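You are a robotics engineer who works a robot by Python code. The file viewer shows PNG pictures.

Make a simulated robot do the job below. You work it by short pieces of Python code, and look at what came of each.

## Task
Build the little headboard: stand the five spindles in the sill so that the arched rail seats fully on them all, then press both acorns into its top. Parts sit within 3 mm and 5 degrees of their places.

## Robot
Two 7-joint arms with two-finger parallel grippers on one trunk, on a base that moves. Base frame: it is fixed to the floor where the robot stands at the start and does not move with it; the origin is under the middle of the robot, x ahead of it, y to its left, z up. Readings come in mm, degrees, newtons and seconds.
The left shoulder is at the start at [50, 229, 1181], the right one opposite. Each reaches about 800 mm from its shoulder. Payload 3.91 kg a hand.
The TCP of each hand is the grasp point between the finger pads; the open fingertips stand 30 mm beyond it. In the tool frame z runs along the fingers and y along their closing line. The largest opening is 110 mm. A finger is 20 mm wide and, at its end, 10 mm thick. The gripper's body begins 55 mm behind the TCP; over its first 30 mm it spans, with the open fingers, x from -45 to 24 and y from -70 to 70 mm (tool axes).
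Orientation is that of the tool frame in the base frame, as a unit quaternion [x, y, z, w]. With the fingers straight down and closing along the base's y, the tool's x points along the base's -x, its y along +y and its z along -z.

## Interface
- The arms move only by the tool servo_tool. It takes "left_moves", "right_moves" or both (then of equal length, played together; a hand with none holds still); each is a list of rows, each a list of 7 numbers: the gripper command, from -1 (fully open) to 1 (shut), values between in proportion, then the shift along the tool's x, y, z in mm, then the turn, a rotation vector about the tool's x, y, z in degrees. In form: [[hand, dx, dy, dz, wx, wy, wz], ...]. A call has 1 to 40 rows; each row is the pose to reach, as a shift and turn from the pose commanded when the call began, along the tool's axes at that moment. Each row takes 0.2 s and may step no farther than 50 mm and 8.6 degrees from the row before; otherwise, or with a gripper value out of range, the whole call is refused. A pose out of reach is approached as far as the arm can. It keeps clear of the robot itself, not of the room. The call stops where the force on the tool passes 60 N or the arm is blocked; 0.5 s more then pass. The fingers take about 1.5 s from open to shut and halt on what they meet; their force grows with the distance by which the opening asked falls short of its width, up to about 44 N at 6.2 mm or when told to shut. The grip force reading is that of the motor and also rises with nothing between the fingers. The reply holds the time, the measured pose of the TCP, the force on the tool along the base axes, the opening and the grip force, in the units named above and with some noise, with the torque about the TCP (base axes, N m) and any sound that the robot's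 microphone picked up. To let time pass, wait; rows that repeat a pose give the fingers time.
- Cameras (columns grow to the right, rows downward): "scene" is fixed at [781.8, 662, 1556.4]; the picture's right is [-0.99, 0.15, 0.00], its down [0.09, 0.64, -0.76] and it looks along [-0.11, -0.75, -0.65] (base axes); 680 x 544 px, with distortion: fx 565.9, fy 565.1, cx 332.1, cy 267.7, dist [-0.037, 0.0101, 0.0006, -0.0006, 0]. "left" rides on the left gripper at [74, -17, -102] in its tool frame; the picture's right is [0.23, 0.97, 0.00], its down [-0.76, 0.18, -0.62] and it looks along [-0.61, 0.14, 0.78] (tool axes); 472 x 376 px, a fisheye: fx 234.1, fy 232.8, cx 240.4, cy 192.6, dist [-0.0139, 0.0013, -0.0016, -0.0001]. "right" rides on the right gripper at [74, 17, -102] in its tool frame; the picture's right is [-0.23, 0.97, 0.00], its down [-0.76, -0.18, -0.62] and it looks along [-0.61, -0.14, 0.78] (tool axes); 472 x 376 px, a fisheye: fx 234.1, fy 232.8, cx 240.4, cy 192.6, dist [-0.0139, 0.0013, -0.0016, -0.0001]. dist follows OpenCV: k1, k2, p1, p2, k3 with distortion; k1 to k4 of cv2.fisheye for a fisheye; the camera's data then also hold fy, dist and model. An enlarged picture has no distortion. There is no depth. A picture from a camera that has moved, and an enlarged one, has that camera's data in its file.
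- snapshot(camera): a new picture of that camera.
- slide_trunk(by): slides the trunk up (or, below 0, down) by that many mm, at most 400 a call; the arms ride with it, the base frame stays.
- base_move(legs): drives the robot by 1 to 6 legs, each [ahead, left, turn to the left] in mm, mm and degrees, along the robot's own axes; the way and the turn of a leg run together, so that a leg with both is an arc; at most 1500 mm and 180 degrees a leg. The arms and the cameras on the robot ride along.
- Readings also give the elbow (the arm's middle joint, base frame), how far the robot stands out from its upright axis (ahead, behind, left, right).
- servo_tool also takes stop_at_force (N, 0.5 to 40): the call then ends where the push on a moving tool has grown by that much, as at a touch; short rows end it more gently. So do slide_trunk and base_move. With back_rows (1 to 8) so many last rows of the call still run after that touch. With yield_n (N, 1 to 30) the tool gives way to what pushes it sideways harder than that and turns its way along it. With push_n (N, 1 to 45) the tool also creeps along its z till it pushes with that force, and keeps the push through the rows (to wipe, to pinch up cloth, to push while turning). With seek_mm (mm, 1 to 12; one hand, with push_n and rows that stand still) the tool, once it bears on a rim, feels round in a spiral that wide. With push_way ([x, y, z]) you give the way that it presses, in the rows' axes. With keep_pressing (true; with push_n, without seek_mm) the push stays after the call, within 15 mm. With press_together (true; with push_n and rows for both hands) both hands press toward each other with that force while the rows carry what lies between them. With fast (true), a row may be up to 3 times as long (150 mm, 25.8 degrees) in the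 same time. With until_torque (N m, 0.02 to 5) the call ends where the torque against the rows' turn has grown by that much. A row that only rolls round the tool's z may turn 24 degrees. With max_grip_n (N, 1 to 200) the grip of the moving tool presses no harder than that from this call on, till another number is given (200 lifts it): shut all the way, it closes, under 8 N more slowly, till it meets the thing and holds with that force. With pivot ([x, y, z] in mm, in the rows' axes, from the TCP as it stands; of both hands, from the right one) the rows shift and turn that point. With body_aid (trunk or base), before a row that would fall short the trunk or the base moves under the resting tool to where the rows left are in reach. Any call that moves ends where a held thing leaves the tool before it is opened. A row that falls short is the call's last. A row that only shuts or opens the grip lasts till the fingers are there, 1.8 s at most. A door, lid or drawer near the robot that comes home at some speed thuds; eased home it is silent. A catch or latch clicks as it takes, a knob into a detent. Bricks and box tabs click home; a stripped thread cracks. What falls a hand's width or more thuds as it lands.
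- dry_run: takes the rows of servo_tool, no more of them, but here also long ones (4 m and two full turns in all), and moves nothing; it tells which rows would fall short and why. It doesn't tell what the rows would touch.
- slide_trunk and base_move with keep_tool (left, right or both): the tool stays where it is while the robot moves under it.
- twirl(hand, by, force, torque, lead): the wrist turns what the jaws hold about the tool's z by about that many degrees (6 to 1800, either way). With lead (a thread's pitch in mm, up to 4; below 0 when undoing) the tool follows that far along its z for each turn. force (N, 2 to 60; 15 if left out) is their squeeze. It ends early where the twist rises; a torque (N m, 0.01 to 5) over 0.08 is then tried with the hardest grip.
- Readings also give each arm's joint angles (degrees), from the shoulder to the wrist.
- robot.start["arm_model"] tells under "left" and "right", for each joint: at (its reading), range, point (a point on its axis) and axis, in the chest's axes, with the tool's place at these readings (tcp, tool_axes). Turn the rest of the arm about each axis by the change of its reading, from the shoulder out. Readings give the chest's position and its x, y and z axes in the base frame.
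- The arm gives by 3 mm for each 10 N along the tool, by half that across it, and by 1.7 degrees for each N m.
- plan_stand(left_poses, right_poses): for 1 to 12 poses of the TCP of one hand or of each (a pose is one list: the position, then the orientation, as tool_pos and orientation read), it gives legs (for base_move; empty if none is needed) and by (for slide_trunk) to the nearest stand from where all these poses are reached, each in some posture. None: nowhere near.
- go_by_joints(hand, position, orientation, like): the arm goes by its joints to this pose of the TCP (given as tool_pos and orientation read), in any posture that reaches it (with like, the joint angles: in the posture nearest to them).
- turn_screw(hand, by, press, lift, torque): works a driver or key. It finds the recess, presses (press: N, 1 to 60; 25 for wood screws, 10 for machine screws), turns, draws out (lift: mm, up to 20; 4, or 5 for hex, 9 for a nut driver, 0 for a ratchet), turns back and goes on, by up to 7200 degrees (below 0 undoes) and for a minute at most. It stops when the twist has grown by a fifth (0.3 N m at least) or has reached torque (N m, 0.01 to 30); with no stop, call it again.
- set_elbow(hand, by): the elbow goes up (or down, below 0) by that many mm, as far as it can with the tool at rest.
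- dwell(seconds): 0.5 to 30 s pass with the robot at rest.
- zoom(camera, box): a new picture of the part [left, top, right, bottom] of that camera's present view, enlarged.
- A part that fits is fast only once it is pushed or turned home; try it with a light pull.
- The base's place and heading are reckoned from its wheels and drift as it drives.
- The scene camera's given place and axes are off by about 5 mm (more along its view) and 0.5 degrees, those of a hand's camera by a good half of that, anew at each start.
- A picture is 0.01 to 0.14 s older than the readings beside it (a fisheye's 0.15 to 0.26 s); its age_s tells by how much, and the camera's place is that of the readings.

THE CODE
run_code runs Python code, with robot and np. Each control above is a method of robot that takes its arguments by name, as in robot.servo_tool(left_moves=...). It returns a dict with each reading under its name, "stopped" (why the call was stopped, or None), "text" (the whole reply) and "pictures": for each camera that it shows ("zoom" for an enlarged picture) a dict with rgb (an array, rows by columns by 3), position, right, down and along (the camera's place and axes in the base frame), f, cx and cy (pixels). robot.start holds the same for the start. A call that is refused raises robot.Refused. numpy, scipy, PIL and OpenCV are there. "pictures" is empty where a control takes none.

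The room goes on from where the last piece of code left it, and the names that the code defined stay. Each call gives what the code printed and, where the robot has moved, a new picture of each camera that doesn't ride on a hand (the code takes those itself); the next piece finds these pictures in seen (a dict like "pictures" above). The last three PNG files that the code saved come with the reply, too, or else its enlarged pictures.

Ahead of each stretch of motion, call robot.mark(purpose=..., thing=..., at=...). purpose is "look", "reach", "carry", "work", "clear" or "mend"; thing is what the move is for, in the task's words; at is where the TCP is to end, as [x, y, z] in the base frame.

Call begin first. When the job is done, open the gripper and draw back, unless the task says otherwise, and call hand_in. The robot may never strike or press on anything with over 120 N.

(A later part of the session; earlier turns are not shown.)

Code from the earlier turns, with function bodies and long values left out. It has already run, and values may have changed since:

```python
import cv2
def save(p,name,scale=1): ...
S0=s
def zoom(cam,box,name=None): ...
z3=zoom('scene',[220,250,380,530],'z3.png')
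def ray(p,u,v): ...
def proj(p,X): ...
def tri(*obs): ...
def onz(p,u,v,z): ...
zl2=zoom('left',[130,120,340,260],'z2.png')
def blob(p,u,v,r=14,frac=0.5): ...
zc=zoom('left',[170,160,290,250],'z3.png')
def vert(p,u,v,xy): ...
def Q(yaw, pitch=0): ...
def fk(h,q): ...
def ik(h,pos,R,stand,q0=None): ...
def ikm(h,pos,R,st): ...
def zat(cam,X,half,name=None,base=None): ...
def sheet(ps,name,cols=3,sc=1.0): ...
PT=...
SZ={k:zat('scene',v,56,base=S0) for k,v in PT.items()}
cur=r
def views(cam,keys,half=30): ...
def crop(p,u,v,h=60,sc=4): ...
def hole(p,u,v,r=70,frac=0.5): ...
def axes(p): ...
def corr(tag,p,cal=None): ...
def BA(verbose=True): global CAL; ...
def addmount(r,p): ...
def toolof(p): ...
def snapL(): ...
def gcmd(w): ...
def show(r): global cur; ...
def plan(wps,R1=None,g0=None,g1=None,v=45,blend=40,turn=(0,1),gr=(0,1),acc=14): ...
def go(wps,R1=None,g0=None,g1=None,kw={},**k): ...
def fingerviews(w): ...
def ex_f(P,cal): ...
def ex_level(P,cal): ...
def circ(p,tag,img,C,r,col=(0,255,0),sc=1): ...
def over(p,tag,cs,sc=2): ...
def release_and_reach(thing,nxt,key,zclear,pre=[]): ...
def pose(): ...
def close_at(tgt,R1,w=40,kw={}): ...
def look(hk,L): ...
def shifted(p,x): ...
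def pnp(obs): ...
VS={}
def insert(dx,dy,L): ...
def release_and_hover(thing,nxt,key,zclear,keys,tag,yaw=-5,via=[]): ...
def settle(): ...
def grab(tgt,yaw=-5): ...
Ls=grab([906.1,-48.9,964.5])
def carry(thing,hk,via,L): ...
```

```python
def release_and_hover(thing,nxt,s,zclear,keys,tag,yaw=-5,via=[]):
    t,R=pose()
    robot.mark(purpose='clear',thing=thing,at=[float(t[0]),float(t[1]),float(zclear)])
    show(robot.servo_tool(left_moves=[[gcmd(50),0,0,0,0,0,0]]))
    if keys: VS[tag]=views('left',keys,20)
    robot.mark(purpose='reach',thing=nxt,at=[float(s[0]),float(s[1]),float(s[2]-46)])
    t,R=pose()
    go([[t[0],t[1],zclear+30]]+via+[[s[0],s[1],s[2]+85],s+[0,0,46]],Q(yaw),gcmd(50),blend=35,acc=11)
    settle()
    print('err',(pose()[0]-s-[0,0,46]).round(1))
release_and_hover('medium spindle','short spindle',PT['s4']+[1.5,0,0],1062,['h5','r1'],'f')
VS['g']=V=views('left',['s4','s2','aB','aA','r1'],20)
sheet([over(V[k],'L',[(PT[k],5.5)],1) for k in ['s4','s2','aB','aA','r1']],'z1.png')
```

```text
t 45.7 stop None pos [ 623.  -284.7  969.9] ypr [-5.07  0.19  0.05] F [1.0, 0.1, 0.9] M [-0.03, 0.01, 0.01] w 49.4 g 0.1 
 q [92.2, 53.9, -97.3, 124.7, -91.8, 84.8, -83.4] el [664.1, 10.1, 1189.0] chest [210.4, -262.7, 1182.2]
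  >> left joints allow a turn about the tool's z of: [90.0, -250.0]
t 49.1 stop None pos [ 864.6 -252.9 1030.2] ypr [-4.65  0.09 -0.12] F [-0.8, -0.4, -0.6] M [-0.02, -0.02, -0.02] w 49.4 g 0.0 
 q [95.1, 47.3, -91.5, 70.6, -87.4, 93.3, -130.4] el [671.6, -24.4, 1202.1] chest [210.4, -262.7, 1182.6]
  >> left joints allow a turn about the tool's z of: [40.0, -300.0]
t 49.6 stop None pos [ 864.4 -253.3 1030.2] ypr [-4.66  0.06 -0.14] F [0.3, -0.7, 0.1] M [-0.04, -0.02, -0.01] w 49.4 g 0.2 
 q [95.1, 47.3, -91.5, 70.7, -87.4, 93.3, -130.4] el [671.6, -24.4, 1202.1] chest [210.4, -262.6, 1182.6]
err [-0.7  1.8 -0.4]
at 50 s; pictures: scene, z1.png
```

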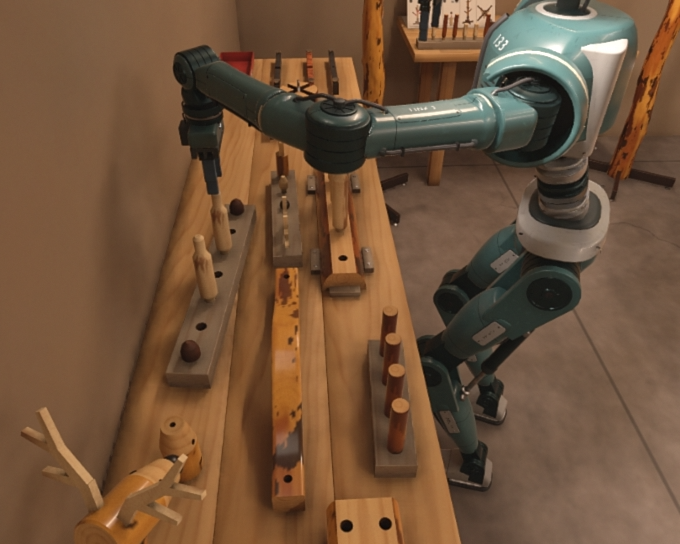

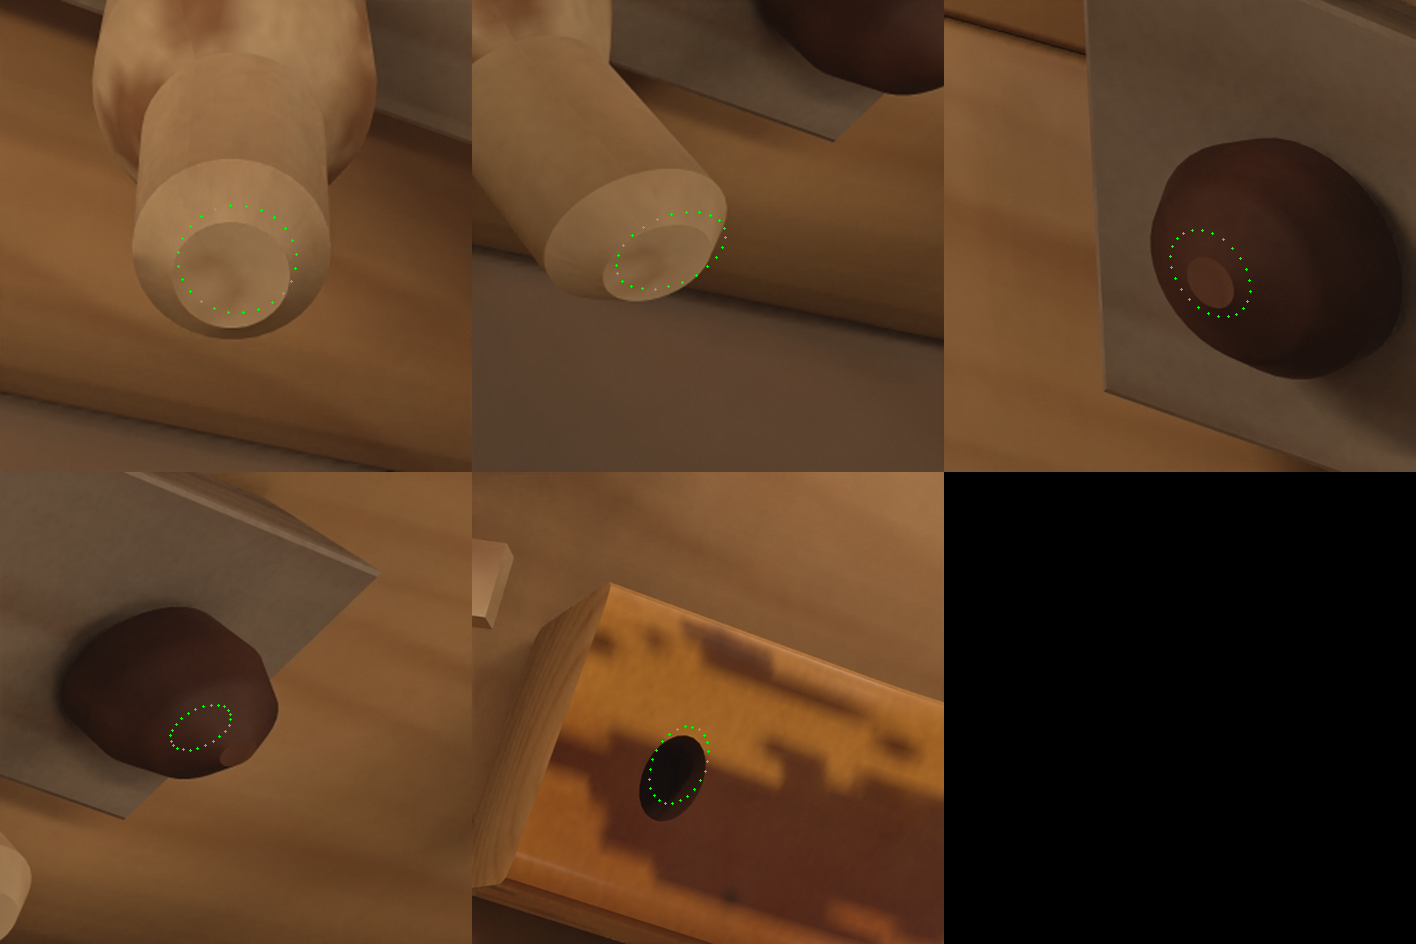

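```python
Ls=grab([865.2,-255.6,939.5])
assert 28<cur['left_gripper_width']<33 and np.linalg.norm(cur['left_ft_force'])<6
VS['h']=views('left',['s2','aB','r1'],20)
V8,G8=carry('short spindle','h1',[(680,-535)],Ls)
```

```text
t 51.7 stop None pos [ 865.5 -256.3  939.1] ypr [-4.85 -0.09  0.1 ] F [-0.3, 0.3, 0.3] M [0.04, 0.0, 0.01] w 30.6 g 44.4 
 q [87.0, 46.3, -95.2, 69.5, -89.5, 82.3, -130.8] el [675.9, -29.6, 1170.3] chest [210.4, -262.6, 1182.7]
  >> left joints allow a turn about the tool's z of: [40.0, -300.0]
err [ 0.2 -0.1  0.5]
t 55.7 stop None pos [ 596.6 -569.9  991.7] ypr [-4.96 -0.09  0.05] F [0.9, 0.0, -0.5] M [0.06, 0.03, -0.01] w 30.6 g 43.7 
 q [91.9, -0.7, -93.5, 67.9, -87.0, 87.5, -85.7] el [624.8, -270.5, 1191.9] chest [210.4, -262.7, 1182.7]
  >> left joints allow a turn about the tool's z of: [80.0, -260.0]
t 56.2 stop None pos [ 596.9 -569.9  991.8] ypr [-4.93 -0.08  0.06] F [-0.1, 0.5, -0.1] M [0.0, 0.04, -0.02] w 30.6 g 44.9 
 q [92.0, -0.7, -93.4, 67.8, -87.0, 87.6, -85.7] el [624.8, -270.5, 1191.9] chest [210.5, -262.7, 1182.6]
tcp-hole [ -0.3   0.8 145.1]
at 56 s; pictures: scene, z1.png
```

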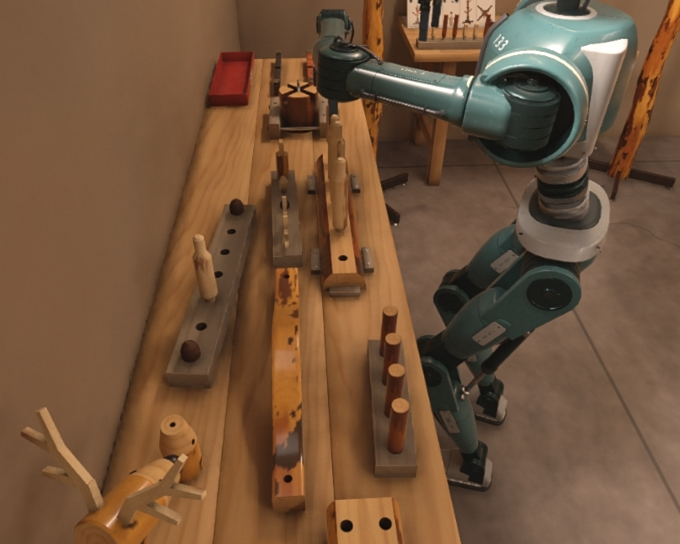

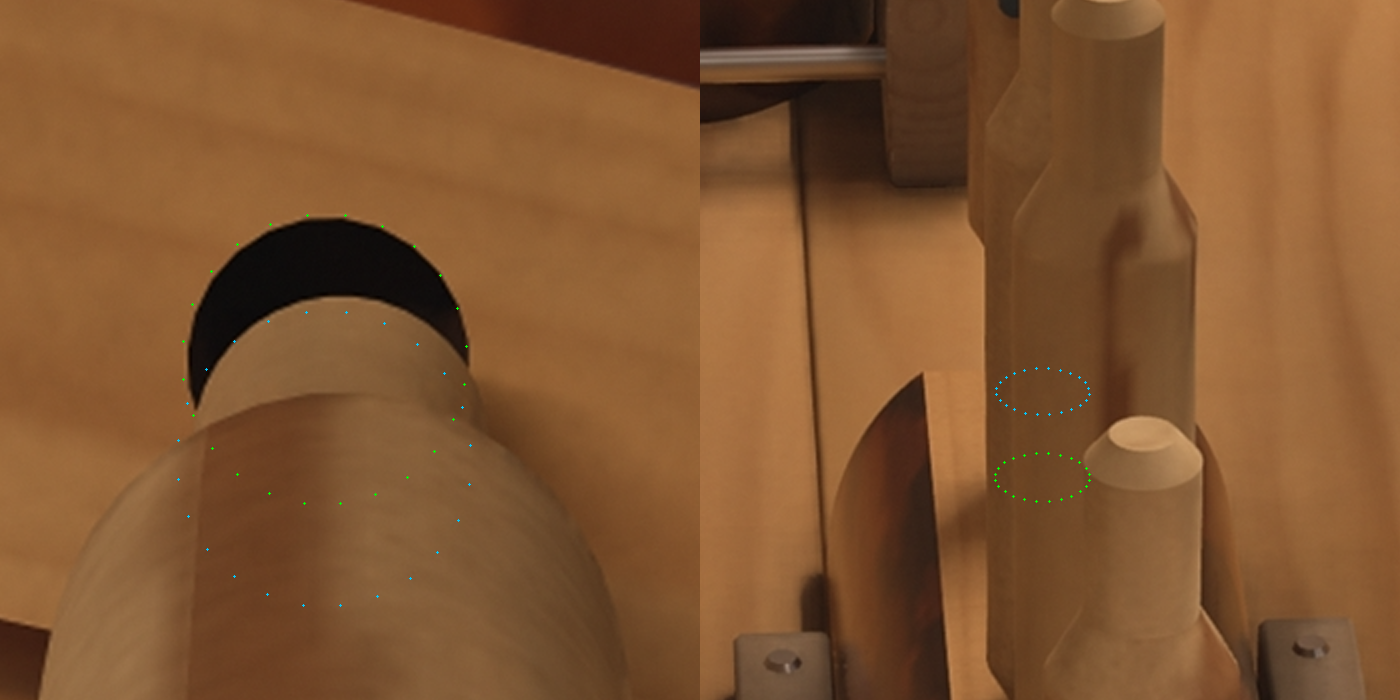

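```python
PT['t2']=PT['h2']+[0,0,170.2];PT['t4']=PT['h4']+[0,0,170.2];PT['t1']=PT['h1']+[0,0,144.7];PT['t5']=PT['h5']+[0,0,144.7]
VS['i']=views('left',['t2','t3'],20)
insert(1.3,-0.5,Ls)
save(snapL(),'l.png',2)
```

```text
t 59.3 stop stopped in row 7 (left hand): the force on the tool changed by as much as was asked; the commanded pose now lies on the row's line, as far along as the tool got pos [ 597.7 -571.   945.6] ypr [-4.88  0.03  0.1 ] F [-0.8, 1.4, 0.7] M [0.09, 0.07, 0.02] w 30.6 g 43.5 
 q [87.7, -1.4, -96.0, 66.2, -89.6, 83.8, -86.5] el [623.7, -274.9, 1168.2] chest [210.3, -262.5, 1182.6]
  >> left joints allow a turn about the tool's z of: [80.0, -260.0]
  >> stopped in row 7 (left hand): the force on the tool changed by as much as was asked; the commanded pose now lies on the row's line, as far along as the tool got
lower end at 815.3
at 59 s; pictures: scene, l.png
```

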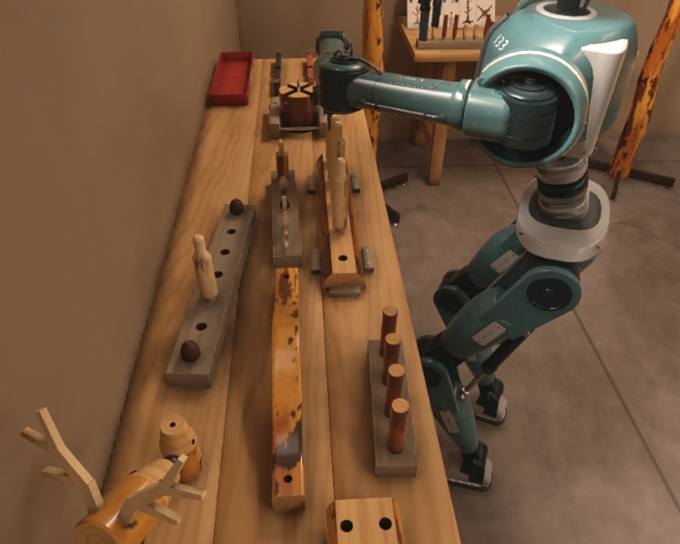

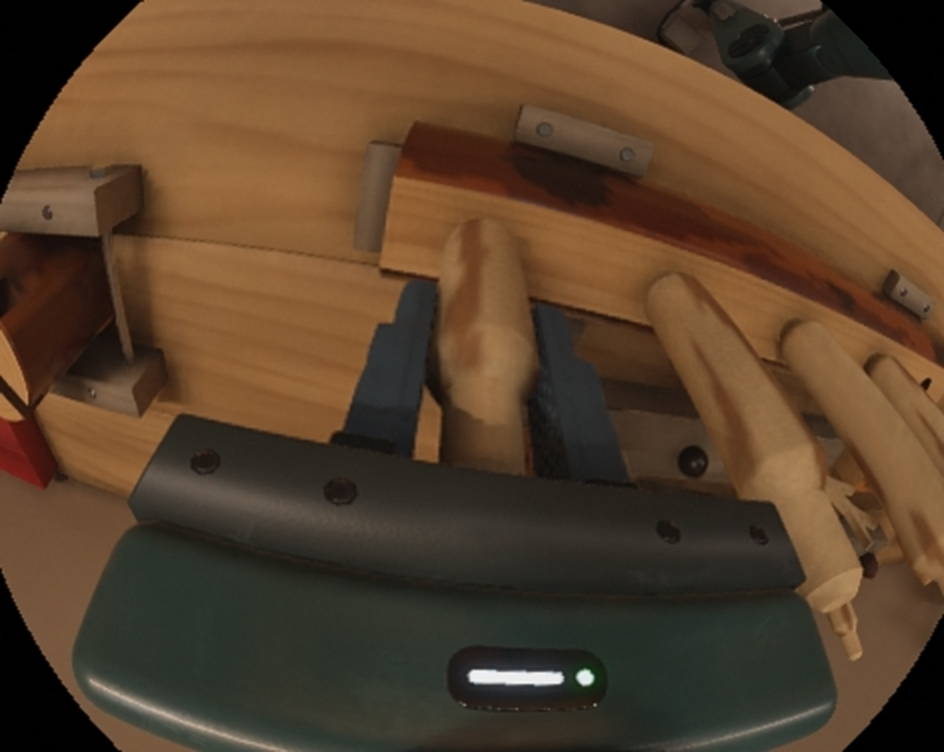

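```python
release_and_hover('short spindle','short spindle',PT['s2']+[2.8,0,0],1065,None,'')
VS['j']=V=views('left',['s2','aA','r2'],20)
sheet([over(V[k],'L',[(PT[k],5.5)],1) for k in ['s2','aA','r2']],'z1.png')
save(V['base'],'l.png',2)
```

```text
t 59.9 stop None pos [ 596.8 -571.   945.3] ypr [-4.88 -0.53  0.21] F [0.4, 0.6, 0.4] M [-0.03, 0.01, -0.02] w 50.5 g 0.0 
 q [87.8, -1.5, -96.3, 66.3, -90.0, 83.6, -86.1] el [620.6, -273.5, 1170.2] chest [210.4, -262.6, 1182.6]
  >> left joints allow a turn about the tool's z of: [80.0, -260.0]
t 64.4 stop None pos [ 894.5 -117.4 1026.6] ypr [-5.08  0.18 -0.24] F [-0.1, -0.5, -0.1] M [0.03, -0.02, 0.02] w 50.5 g 0.1 
 q [93.0, 61.5, -88.1, 68.4, -90.0, 94.7, -147.4] el [645.9, 50.4, 1194.8] chest [210.4, -262.6, 1182.7]
  >> left joints allow a turn about the tool's z of: [20.0, -320.0]
t 64.9 stop None pos [ 894.7 -117.7 1026.6] ypr [-5.09  0.17 -0.24] F [0.0, 0.2, -0.4] M [-0.01, -0.03, 0.0] w 50.5 g 0.0 
 q [93.0, 61.5, -88.1, 68.4, -90.0, 94.7, -147.4] el [648.0, 49.3, 1194.9] chest [210.4, -262.7, 1182.7]
err [ 2.4  0.1 -4.8]
at 65 s; pictures: scene, z1.png, l.png
```

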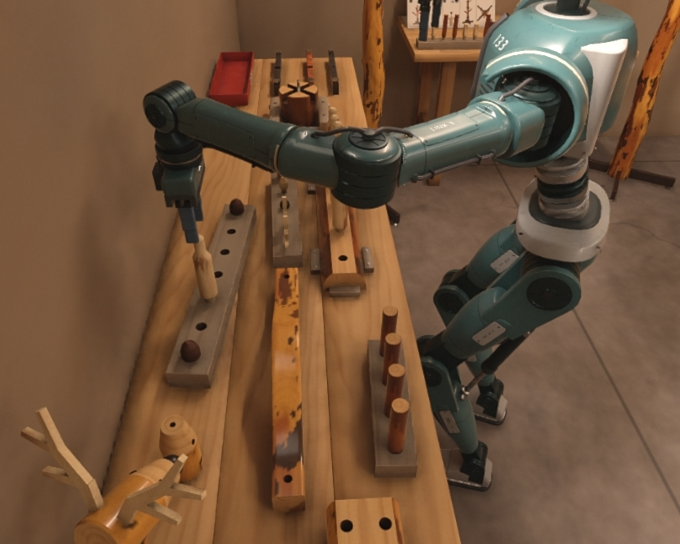

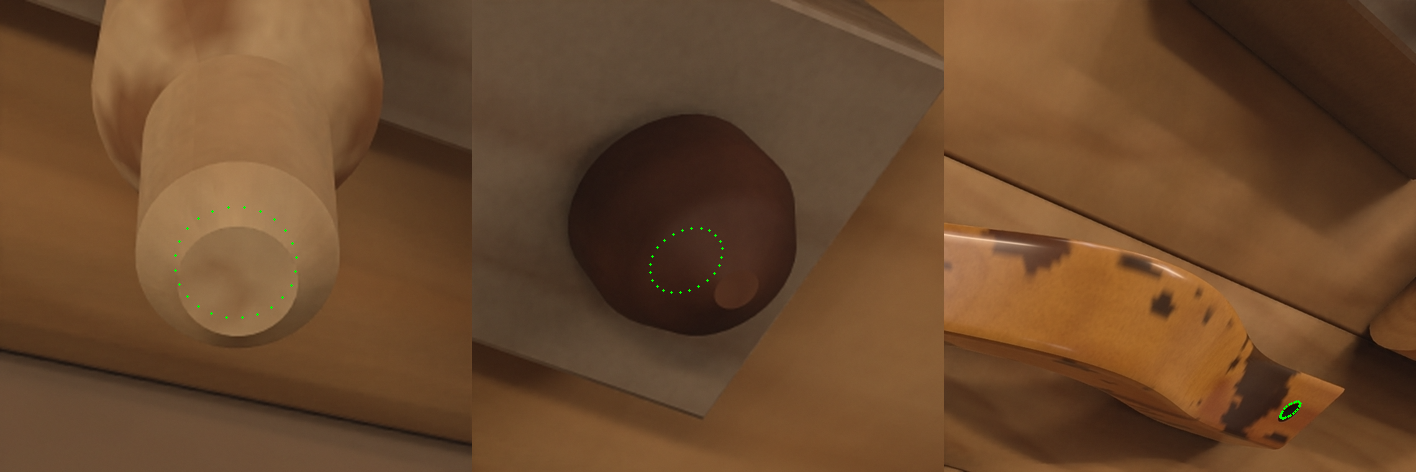

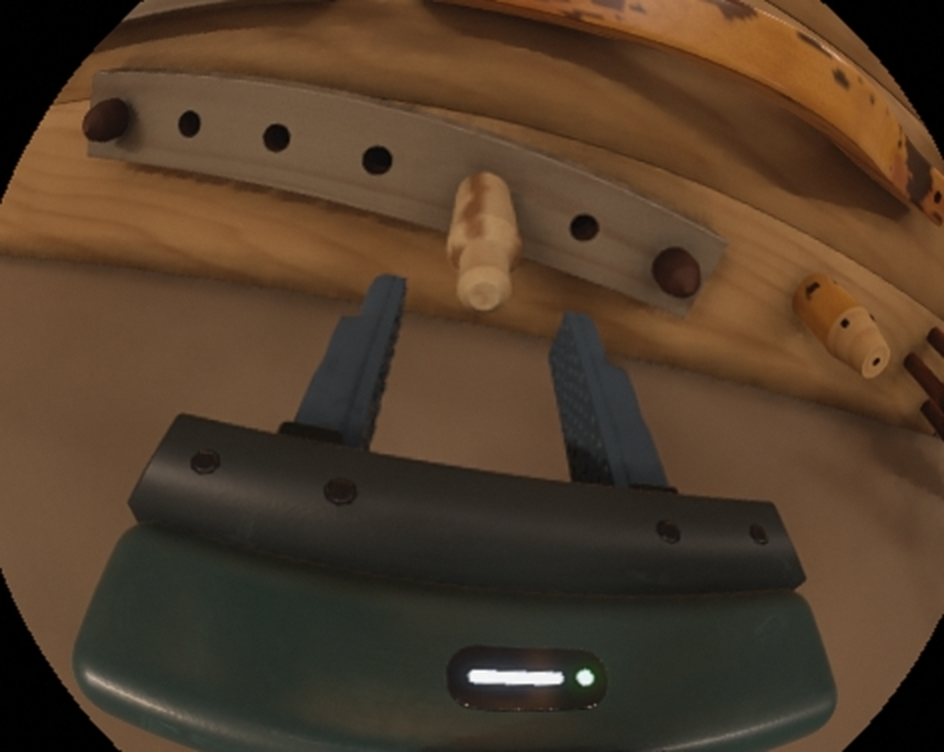

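```python
Ls=grab([892,-117.6,940])
assert 28<cur['left_gripper_width']<33 and np.linalg.norm(cur['left_ft_force'])<6
VS['k']=views('left',['aA'],20)
V9,G9=carry('short spindle','h5',[],Ls)
save(V9['base'],'l.png',2)
```

```text
t 67.3 stop None pos [ 892.2 -116.1  940.2] ypr [-5.19  0.18  0.31] F [0.3, 0.3, 0.9] M [0.02, 0.0, 0.03] w 30.4 g 43.7 
 q [85.3, 61.6, -92.6, 69.1, -89.8, 83.2, -146.8] el [647.1, 49.9, 1165.9] chest [210.4, -262.6, 1182.4]
  >> left joints allow a turn about the tool's z of: [20.0, -320.0]
err [-0.8  1.5  0.8]
t 70.5 stop None pos [ 631.4 -194.5  993. ] ypr [-5.13  0.18  0.07] F [-0.2, -0.2, -0.8] M [0.01, -0.03, -0.04] w 30.3 g 43.3 
 q [92.7, 73.7, -93.1, 133.0, -89.6, 89.2, -95.1] el [611.7, 104.4, 1187.2] chest [209.8, -262.5, 1182.7]
  >> left joints allow a turn about the tool's z of: [70.0, -260.0]
t 71.0 stop None pos [ 631.3 -194.4  993.1] ypr [-5.13  0.2   0.06] F [-0.2, -0.1, -0.3] M [-0.02, 0.01, 0.02] w 30.3 g 43.3 
 q [92.7, 73.7, -93.1, 133.0, -89.6, 89.2, -95.1] el [611.7, 104.4, 1187.2] chest [209.7, -262.4, 1182.7]
tcp-hole [  2.2  -1.2 146.7]
at 71 s; pictures: scene, z1.png, l.png
```

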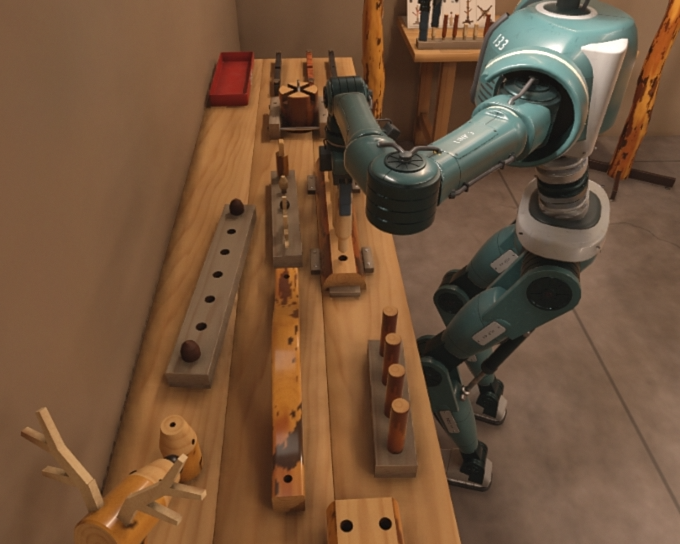

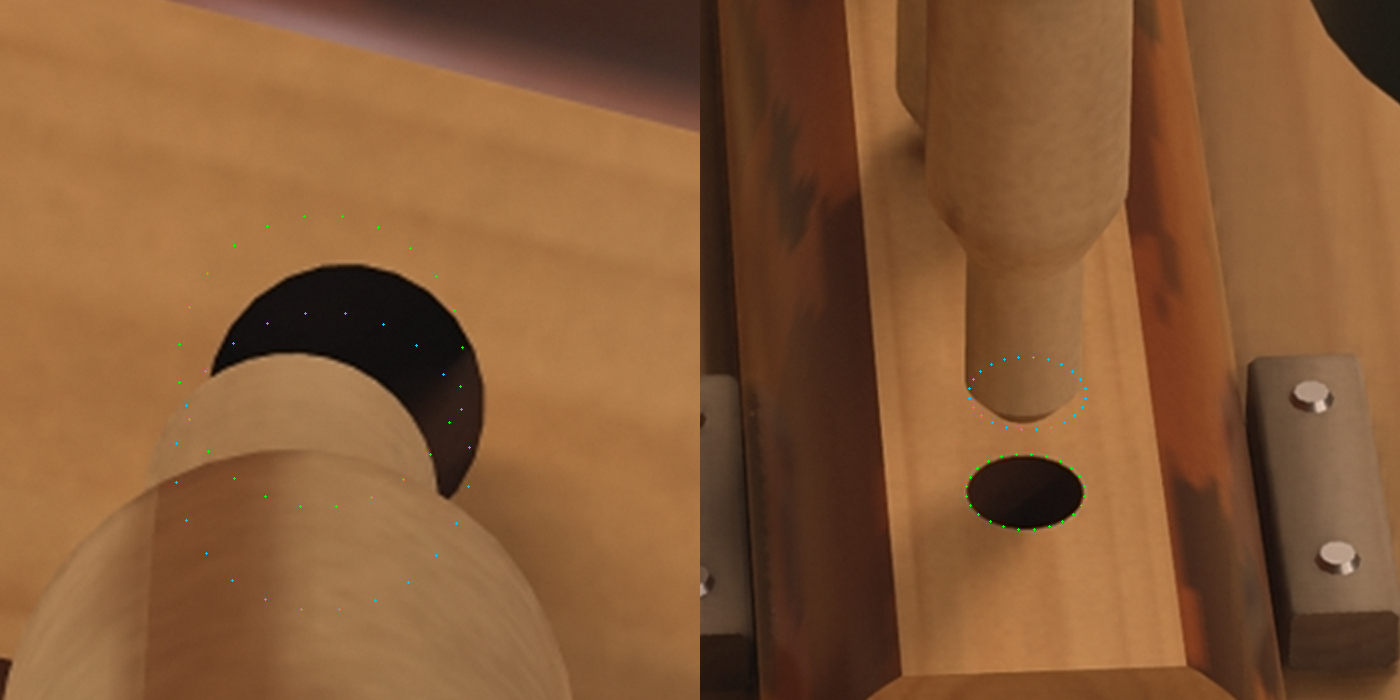

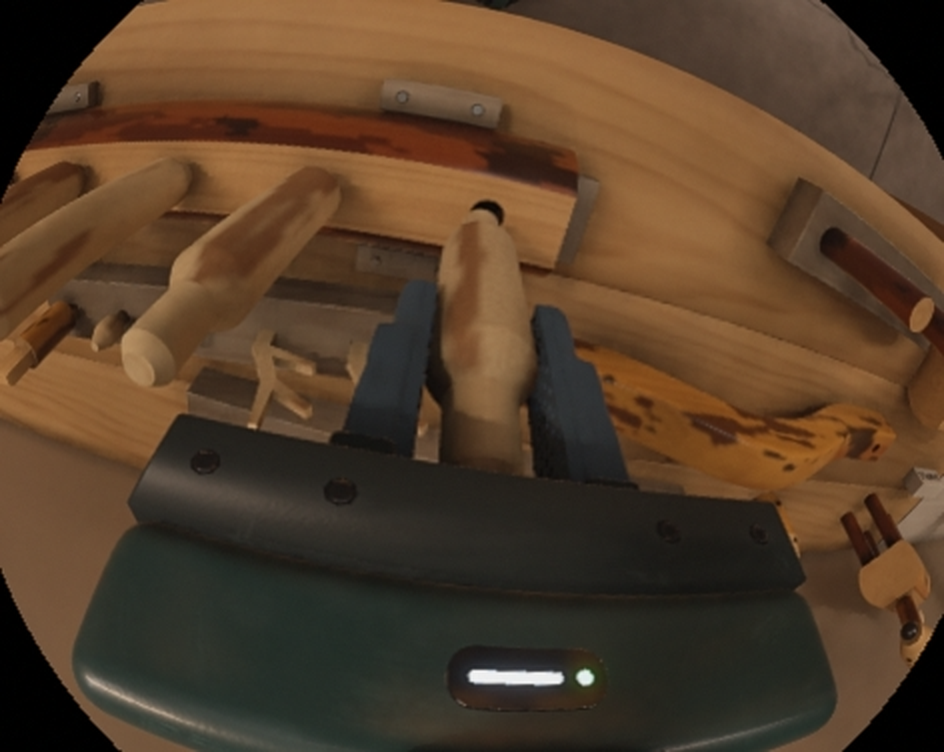

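```python
VS['l']=views('left',['t4','h5','r2'],20)
insert(0,3.5,Ls)
save(snapL(),'l.png',2)
```

```text
t 74.0 stop stopped in row 7 (left hand): the force on the tool changed by as much as was asked; the commanded pose now lies on the row's line, as far along as the tool got pos [ 630.5 -192.2  947.2] ypr [-5.1  -0.21 -0.04] F [0.1, 0.1, 1.0] M [-0.03, -0.04, -0.03] w 30.3 g 43.6 
 q [86.2, 74.1, -96.4, 132.8, -97.9, 83.4, -95.0] el [607.1, 105.1, 1174.1] chest [209.6, -262.5, 1182.6]
  >> left joints allow a turn about the tool's z of: [70.0, -260.0]
  >> stopped in row 7 (left hand): the force on the tool changed by as much as was asked; the commanded pose now lies on the row's line, as far along as the tool got
lower end at 816.1
at 74 s; pictures: scene, l.png
```

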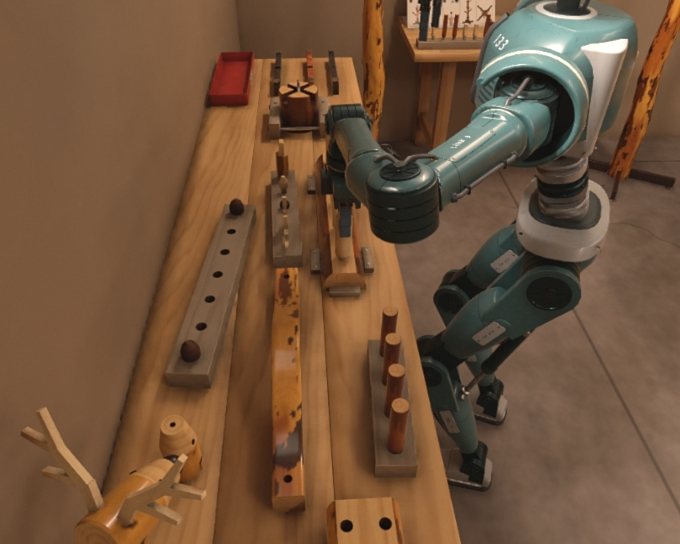

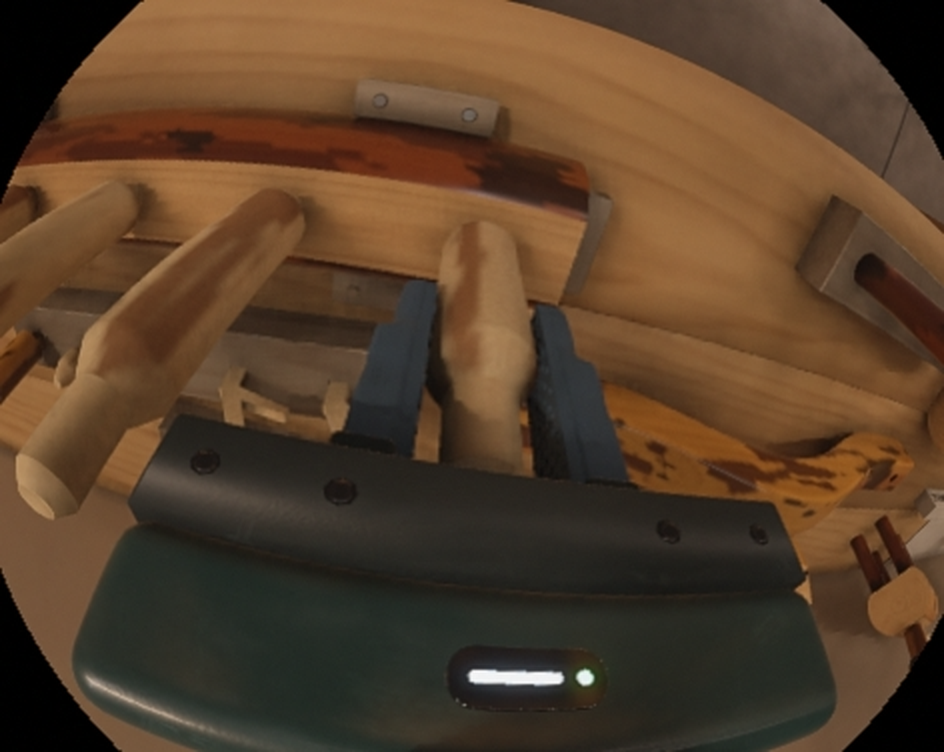

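```python
rc=(PT['r1']+PT['r2'])/2;ru=PT['r2']-PT['r1'];print(rc,np.linalg.norm(ru),np.degrees(np.arctan2(ru[1],ru[0])));ru/=np.linalg.norm(ru);rn=np.array([ru[1],-ru[0],0])
su=PT['h5']-PT['h1'];print(np.linalg.norm(su),np.degrees(np.arctan2(su[1],su[0])));su/=np.linalg.norm(su);sn=np.array([su[1],-su[0],0])
def side(g,u,v,off):
    o,d=ray(g,u,v);P=o+d*(((rc+rn*off)-o)@rn)/(d@rn);return (round(float((P-rc)@ru)),round(float(P[2]),1))
g=corr('L0',zl2)
print([side(g,*p,-22) for p in[(55,195),(100,206),(140,218),(180,240),(220,263),(260,274),(300,276),(340,270),(380,275),(418,286)]])
print([side(g,*p,21) for p in[(40,240),(100,255),(140,275),(180,299),(220,317),(260,324),(300,320),(340,314),(380,320),(407,325)]])
g=corr('L0',zc)
print([side(g,*p,-22) for p in[(0,116),(50,130),(100,156),(150,186),(200,213),(250,234),(300,245),(350,247),(400,243),(450,237)]])
print([side(g,*p,21) for p in[(0,213),(50,233),(100,262),(150,293),(200,318),(250,334),(300,338),(350,335),(400,326),(450,320)]])
```

```text
[759.73808878  53.20451527 843.69342671] 419.10272242873367 85.81148241170578
378.6239741855067 85.21321822420211
[(-231, 805.8), (-180, 805.4), (-132, 809.4), (-81, 831.8), (-32, 855.4), (17, 858.0), (68, 844.6), (125, 814.4), (184, 804.3), (239, 807.6)]
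[(-235, 838.9), (-166, 841.0), (-116, 858.9), (-66, 882.8), (-18, 897.0), (30, 894.5), (82, 874.2), (139, 848.3), (197, 842.5), (238, 840.3)]
[(-180, 803.0), (-148, 804.6), (-114, 818.3), (-80, 835.6), (-47, 849.7), (-14, 858.1), (18, 857.4), (52, 848.0), (88, 832.1), (127, 812.9)]
[(-165, 843.7), (-132, 851.3), (-98, 866.7), (-65, 883.4), (-32, 894.9), (-1, 899.1), (32, 893.6), (66, 881.9), (102, 864.1), (141, 847.8)]
at 74 s; pictures: none, as the robot has not moved
```

```python
t,R=pose()
robot.mark(purpose='clear',thing='short spindle',at=[float(t[0]),float(t[1]),1040.])
show(robot.servo_tool(left_moves=[[gcmd(50),0,0,0,0,0,0]]))
t,R=pose()
rows=plan([[t[0],t[1],1075],[762,54,1055]],Q(85.6),gcmd(50),gcmd(68),blend=40,acc=11,turn=(0.3,1),gr=(0.5,0.9))
print(len(rows),robot.dry_run(left_moves=rows)['text']);print(np.array(rows).round(1))
```

```text
t 74.5 stop None pos [ 629.7 -190.9  946.9] ypr [-5.1   0.11  0.04] F [0.7, 0.8, -0.3] M [0.0, 0.02, -0.02] w 50.4 g 0.0 
 q [86.1, 74.1, -96.3, 132.7, -97.6, 83.4, -95.2] el [607.1, 105.1, 1174.1] chest [209.7, -262.5, 1182.6]
  >> left joints allow a turn about the tool's z of: [70.0, -260.0]
20 every row is in reach
[[   0.1    0.     0.    -4.1    0.     0.    -0. ]
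 [   0.1    0.     0.   -14.     0.     0.    -0. ]
 [   0.1    0.     0.   -29.9    0.     0.    -0. ]
 [   0.1    0.1    0.1  -51.5    0.     0.    -0. ]
 [   0.1    0.1    0.1  -75.5    0.     0.    -0. ]
 [   0.1   -0.3    1.   -99.4    0.     0.    -0. ]
 [   0.1   -4.9   11.9 -119.5    0.     0.    -4.3]
 [   0.1  -13.9   32.9 -125.3    0.     0.    -9.6]
 [   0.1  -23.3   54.8 -123.6    0.     0.   -15.6]
 [   0.1  -32.7   76.8 -121.9    0.     0.   -22.4]
 [   0.   -42.2   98.7 -120.2    0.     0.   -29.7]
 [   0.   -51.6  120.7 -118.4    0.     0.   -37.4]
 [  -0.   -61.   142.6 -116.7    0.1    0.   -45.4]
 [  -0.1  -70.4  164.6 -115.     0.1    0.   -53.3]
 [  -0.1  -79.8  186.5 -113.2    0.1    0.   -61. ]
 [  -0.2  -89.3  208.5 -111.5    0.1    0.   -68.3]
 [  -0.2  -97.8  228.3 -109.9    0.1    0.   -75.1]
 [  -0.2 -104.   242.8 -108.8    0.1    0.   -81.2]
 [  -0.2 -107.9  251.9 -108.1    0.1    0.   -86.4]
 [  -0.2 -109.5  255.7 -107.8    0.1    0.   -90.7]]
at 75 s; pictures: scene
```

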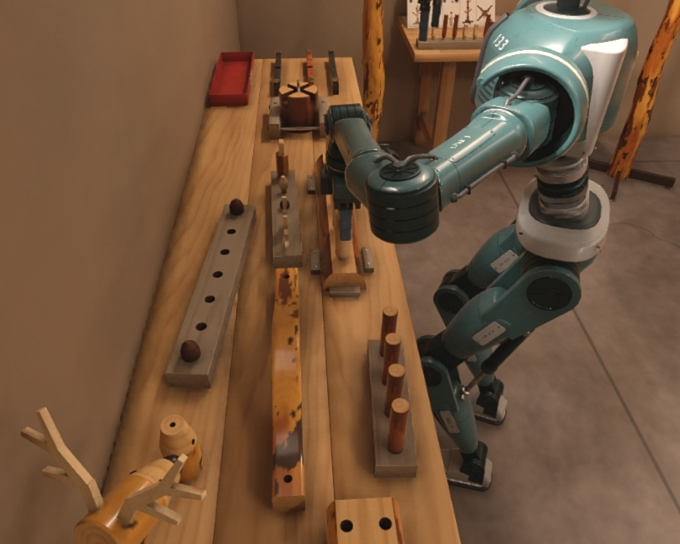

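```python
robot.mark(purpose='reach',thing='arched rail',at=[762,54,877])
show(robot.servo_tool(left_moves=rows));settle()
VS['m']=V=views('left',['r2','aA'],20)
sheet([over(V[k],'L',[(PT[k],6.1)],1) for k in ['r2','aA']],'z1.png')
save(V['base'],'l.png',2)
zoom('scene',[280,90,400,290],'z2.png');
```

```text
t 78.8 stop None pos [ 761.3   53.6 1055.5] ypr [85.38  0.16  0.07] F [0.2, 0.5, 0.8] M [0.01, -0.01, 0.01] w 68.4 g 0.1 
 q [97.5, 99.4, -85.1, 99.9, -88.9, 102.5, -63.2] el [503.6, 188.9, 1180.1] chest [209.8, -262.4, 1182.4]
  >> left joints allow a turn about the tool's z of: [110.0, -230.0]
t 79.3 stop None pos [ 760.8   53.7 1054.6] ypr [85.21  0.23  0.03] F [-0.8, -0.1, -0.1] M [0.02, 0.05, 0.02] w 68.4 g 0.0 
 q [97.5, 99.5, -85.1, 100.0, -89.0, 102.5, -63.3] el [499.9, 189.4, 1180.3] chest [209.7, -262.5, 1182.4]
at 79 s; pictures: scene, z1.png, l.png, z2.png
```

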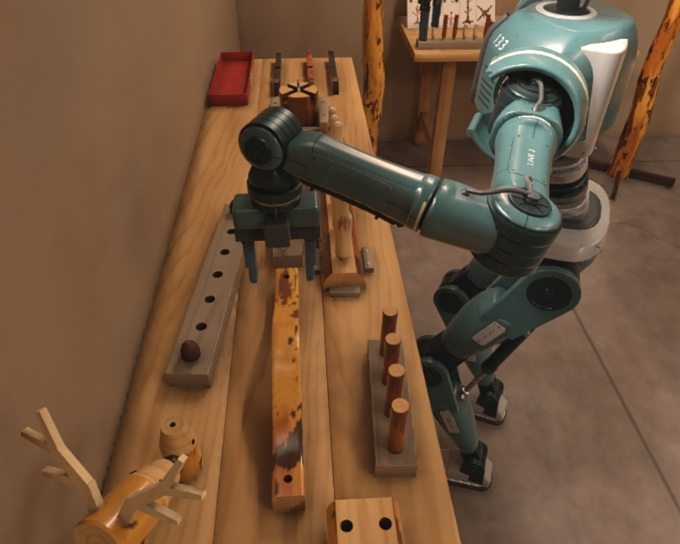

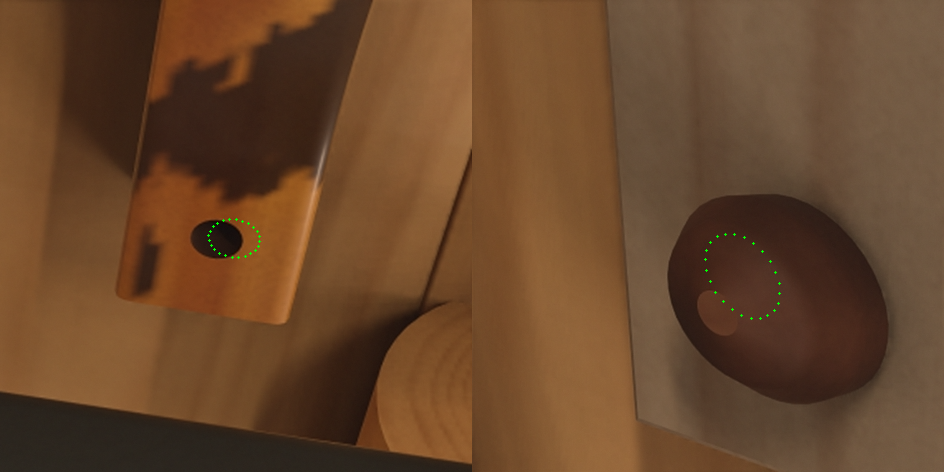

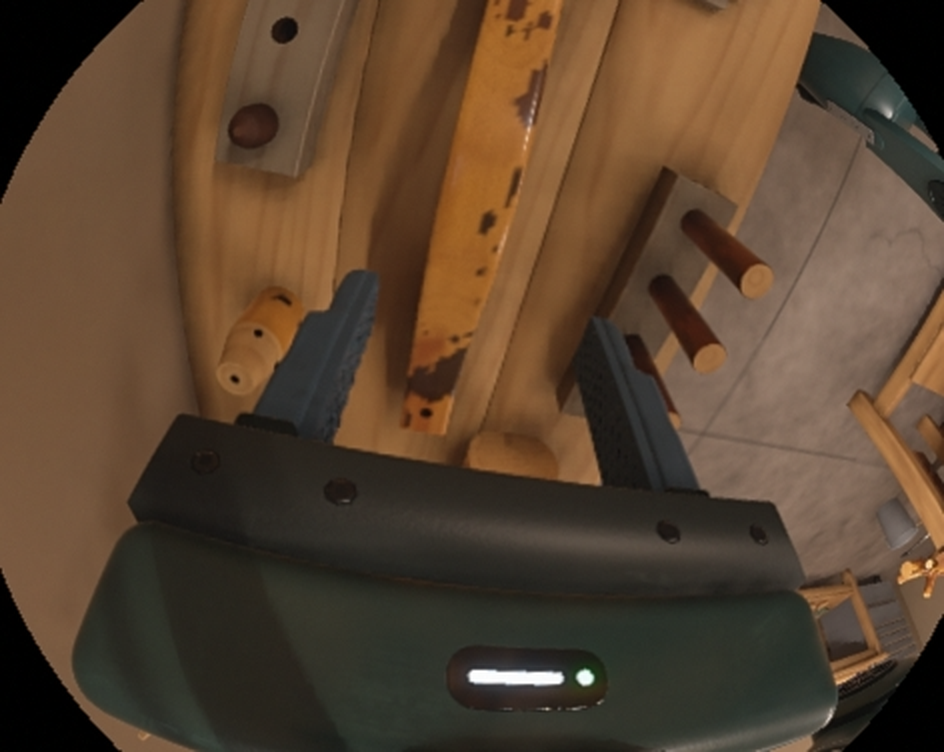

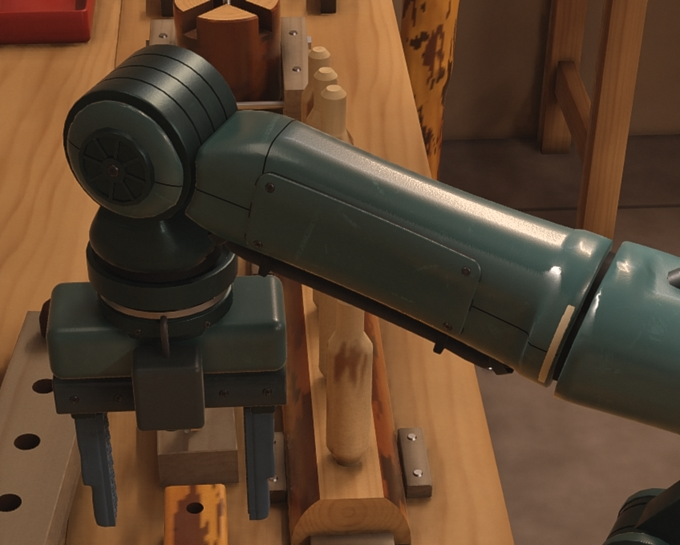

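```python
for i in range(1,6): PT['k%d'%i]=np.r_[PT['s%d'%i][:2],834]
PT['g1']=tri((corr('S',z3),514,117),(corr('L0',zc),335,117))[0];PT['g2']=tri((corr('S',z3),520,171),(corr('L0',zc),449,155))[0]
PT['dh']=tri((corr('S',z3),93,339),(corr('L',V['base']),117,189.5))[0]
print(PT['g1'],PT['g2'],PT['dh'])
for k in ['k1','k2','k3','k4','k5','g1','g2','dh']: SZ[k]=zat('scene',PT[k],56,base=S0)
VS['m'].update(views('left',['k1','g1','g2','dh'],20));V=VS['m']
cs=[]
for k in ['g1','g2','dh']:
    u,v=proj(corr('S',SZ[k]),PT[k]);print(k,round(u),round(v));c=crop(SZ[k],u,v,59);cv2.drawMarker(c,(238,238),(0,0,255),cv2.MARKER_CROSS,12);cs.append(c)
sheet(cs+[V[k] for k in ['g1','g2','dh']]+[V['k1'],VS['d']['aA'],VS['k']['aA']],'z1.png')
tm,Rm_=pose();Gm=zat('scene',tm+[0,0,-10],56,'z2.png')
```

```text
[593.1  50.5 933.7] [601.3 108.2 933.2] [925.1 196.2 905. ]
g1 315 276
g2 309 274
dh 312 260
at 79 s; pictures: z1.png, z2.png
```

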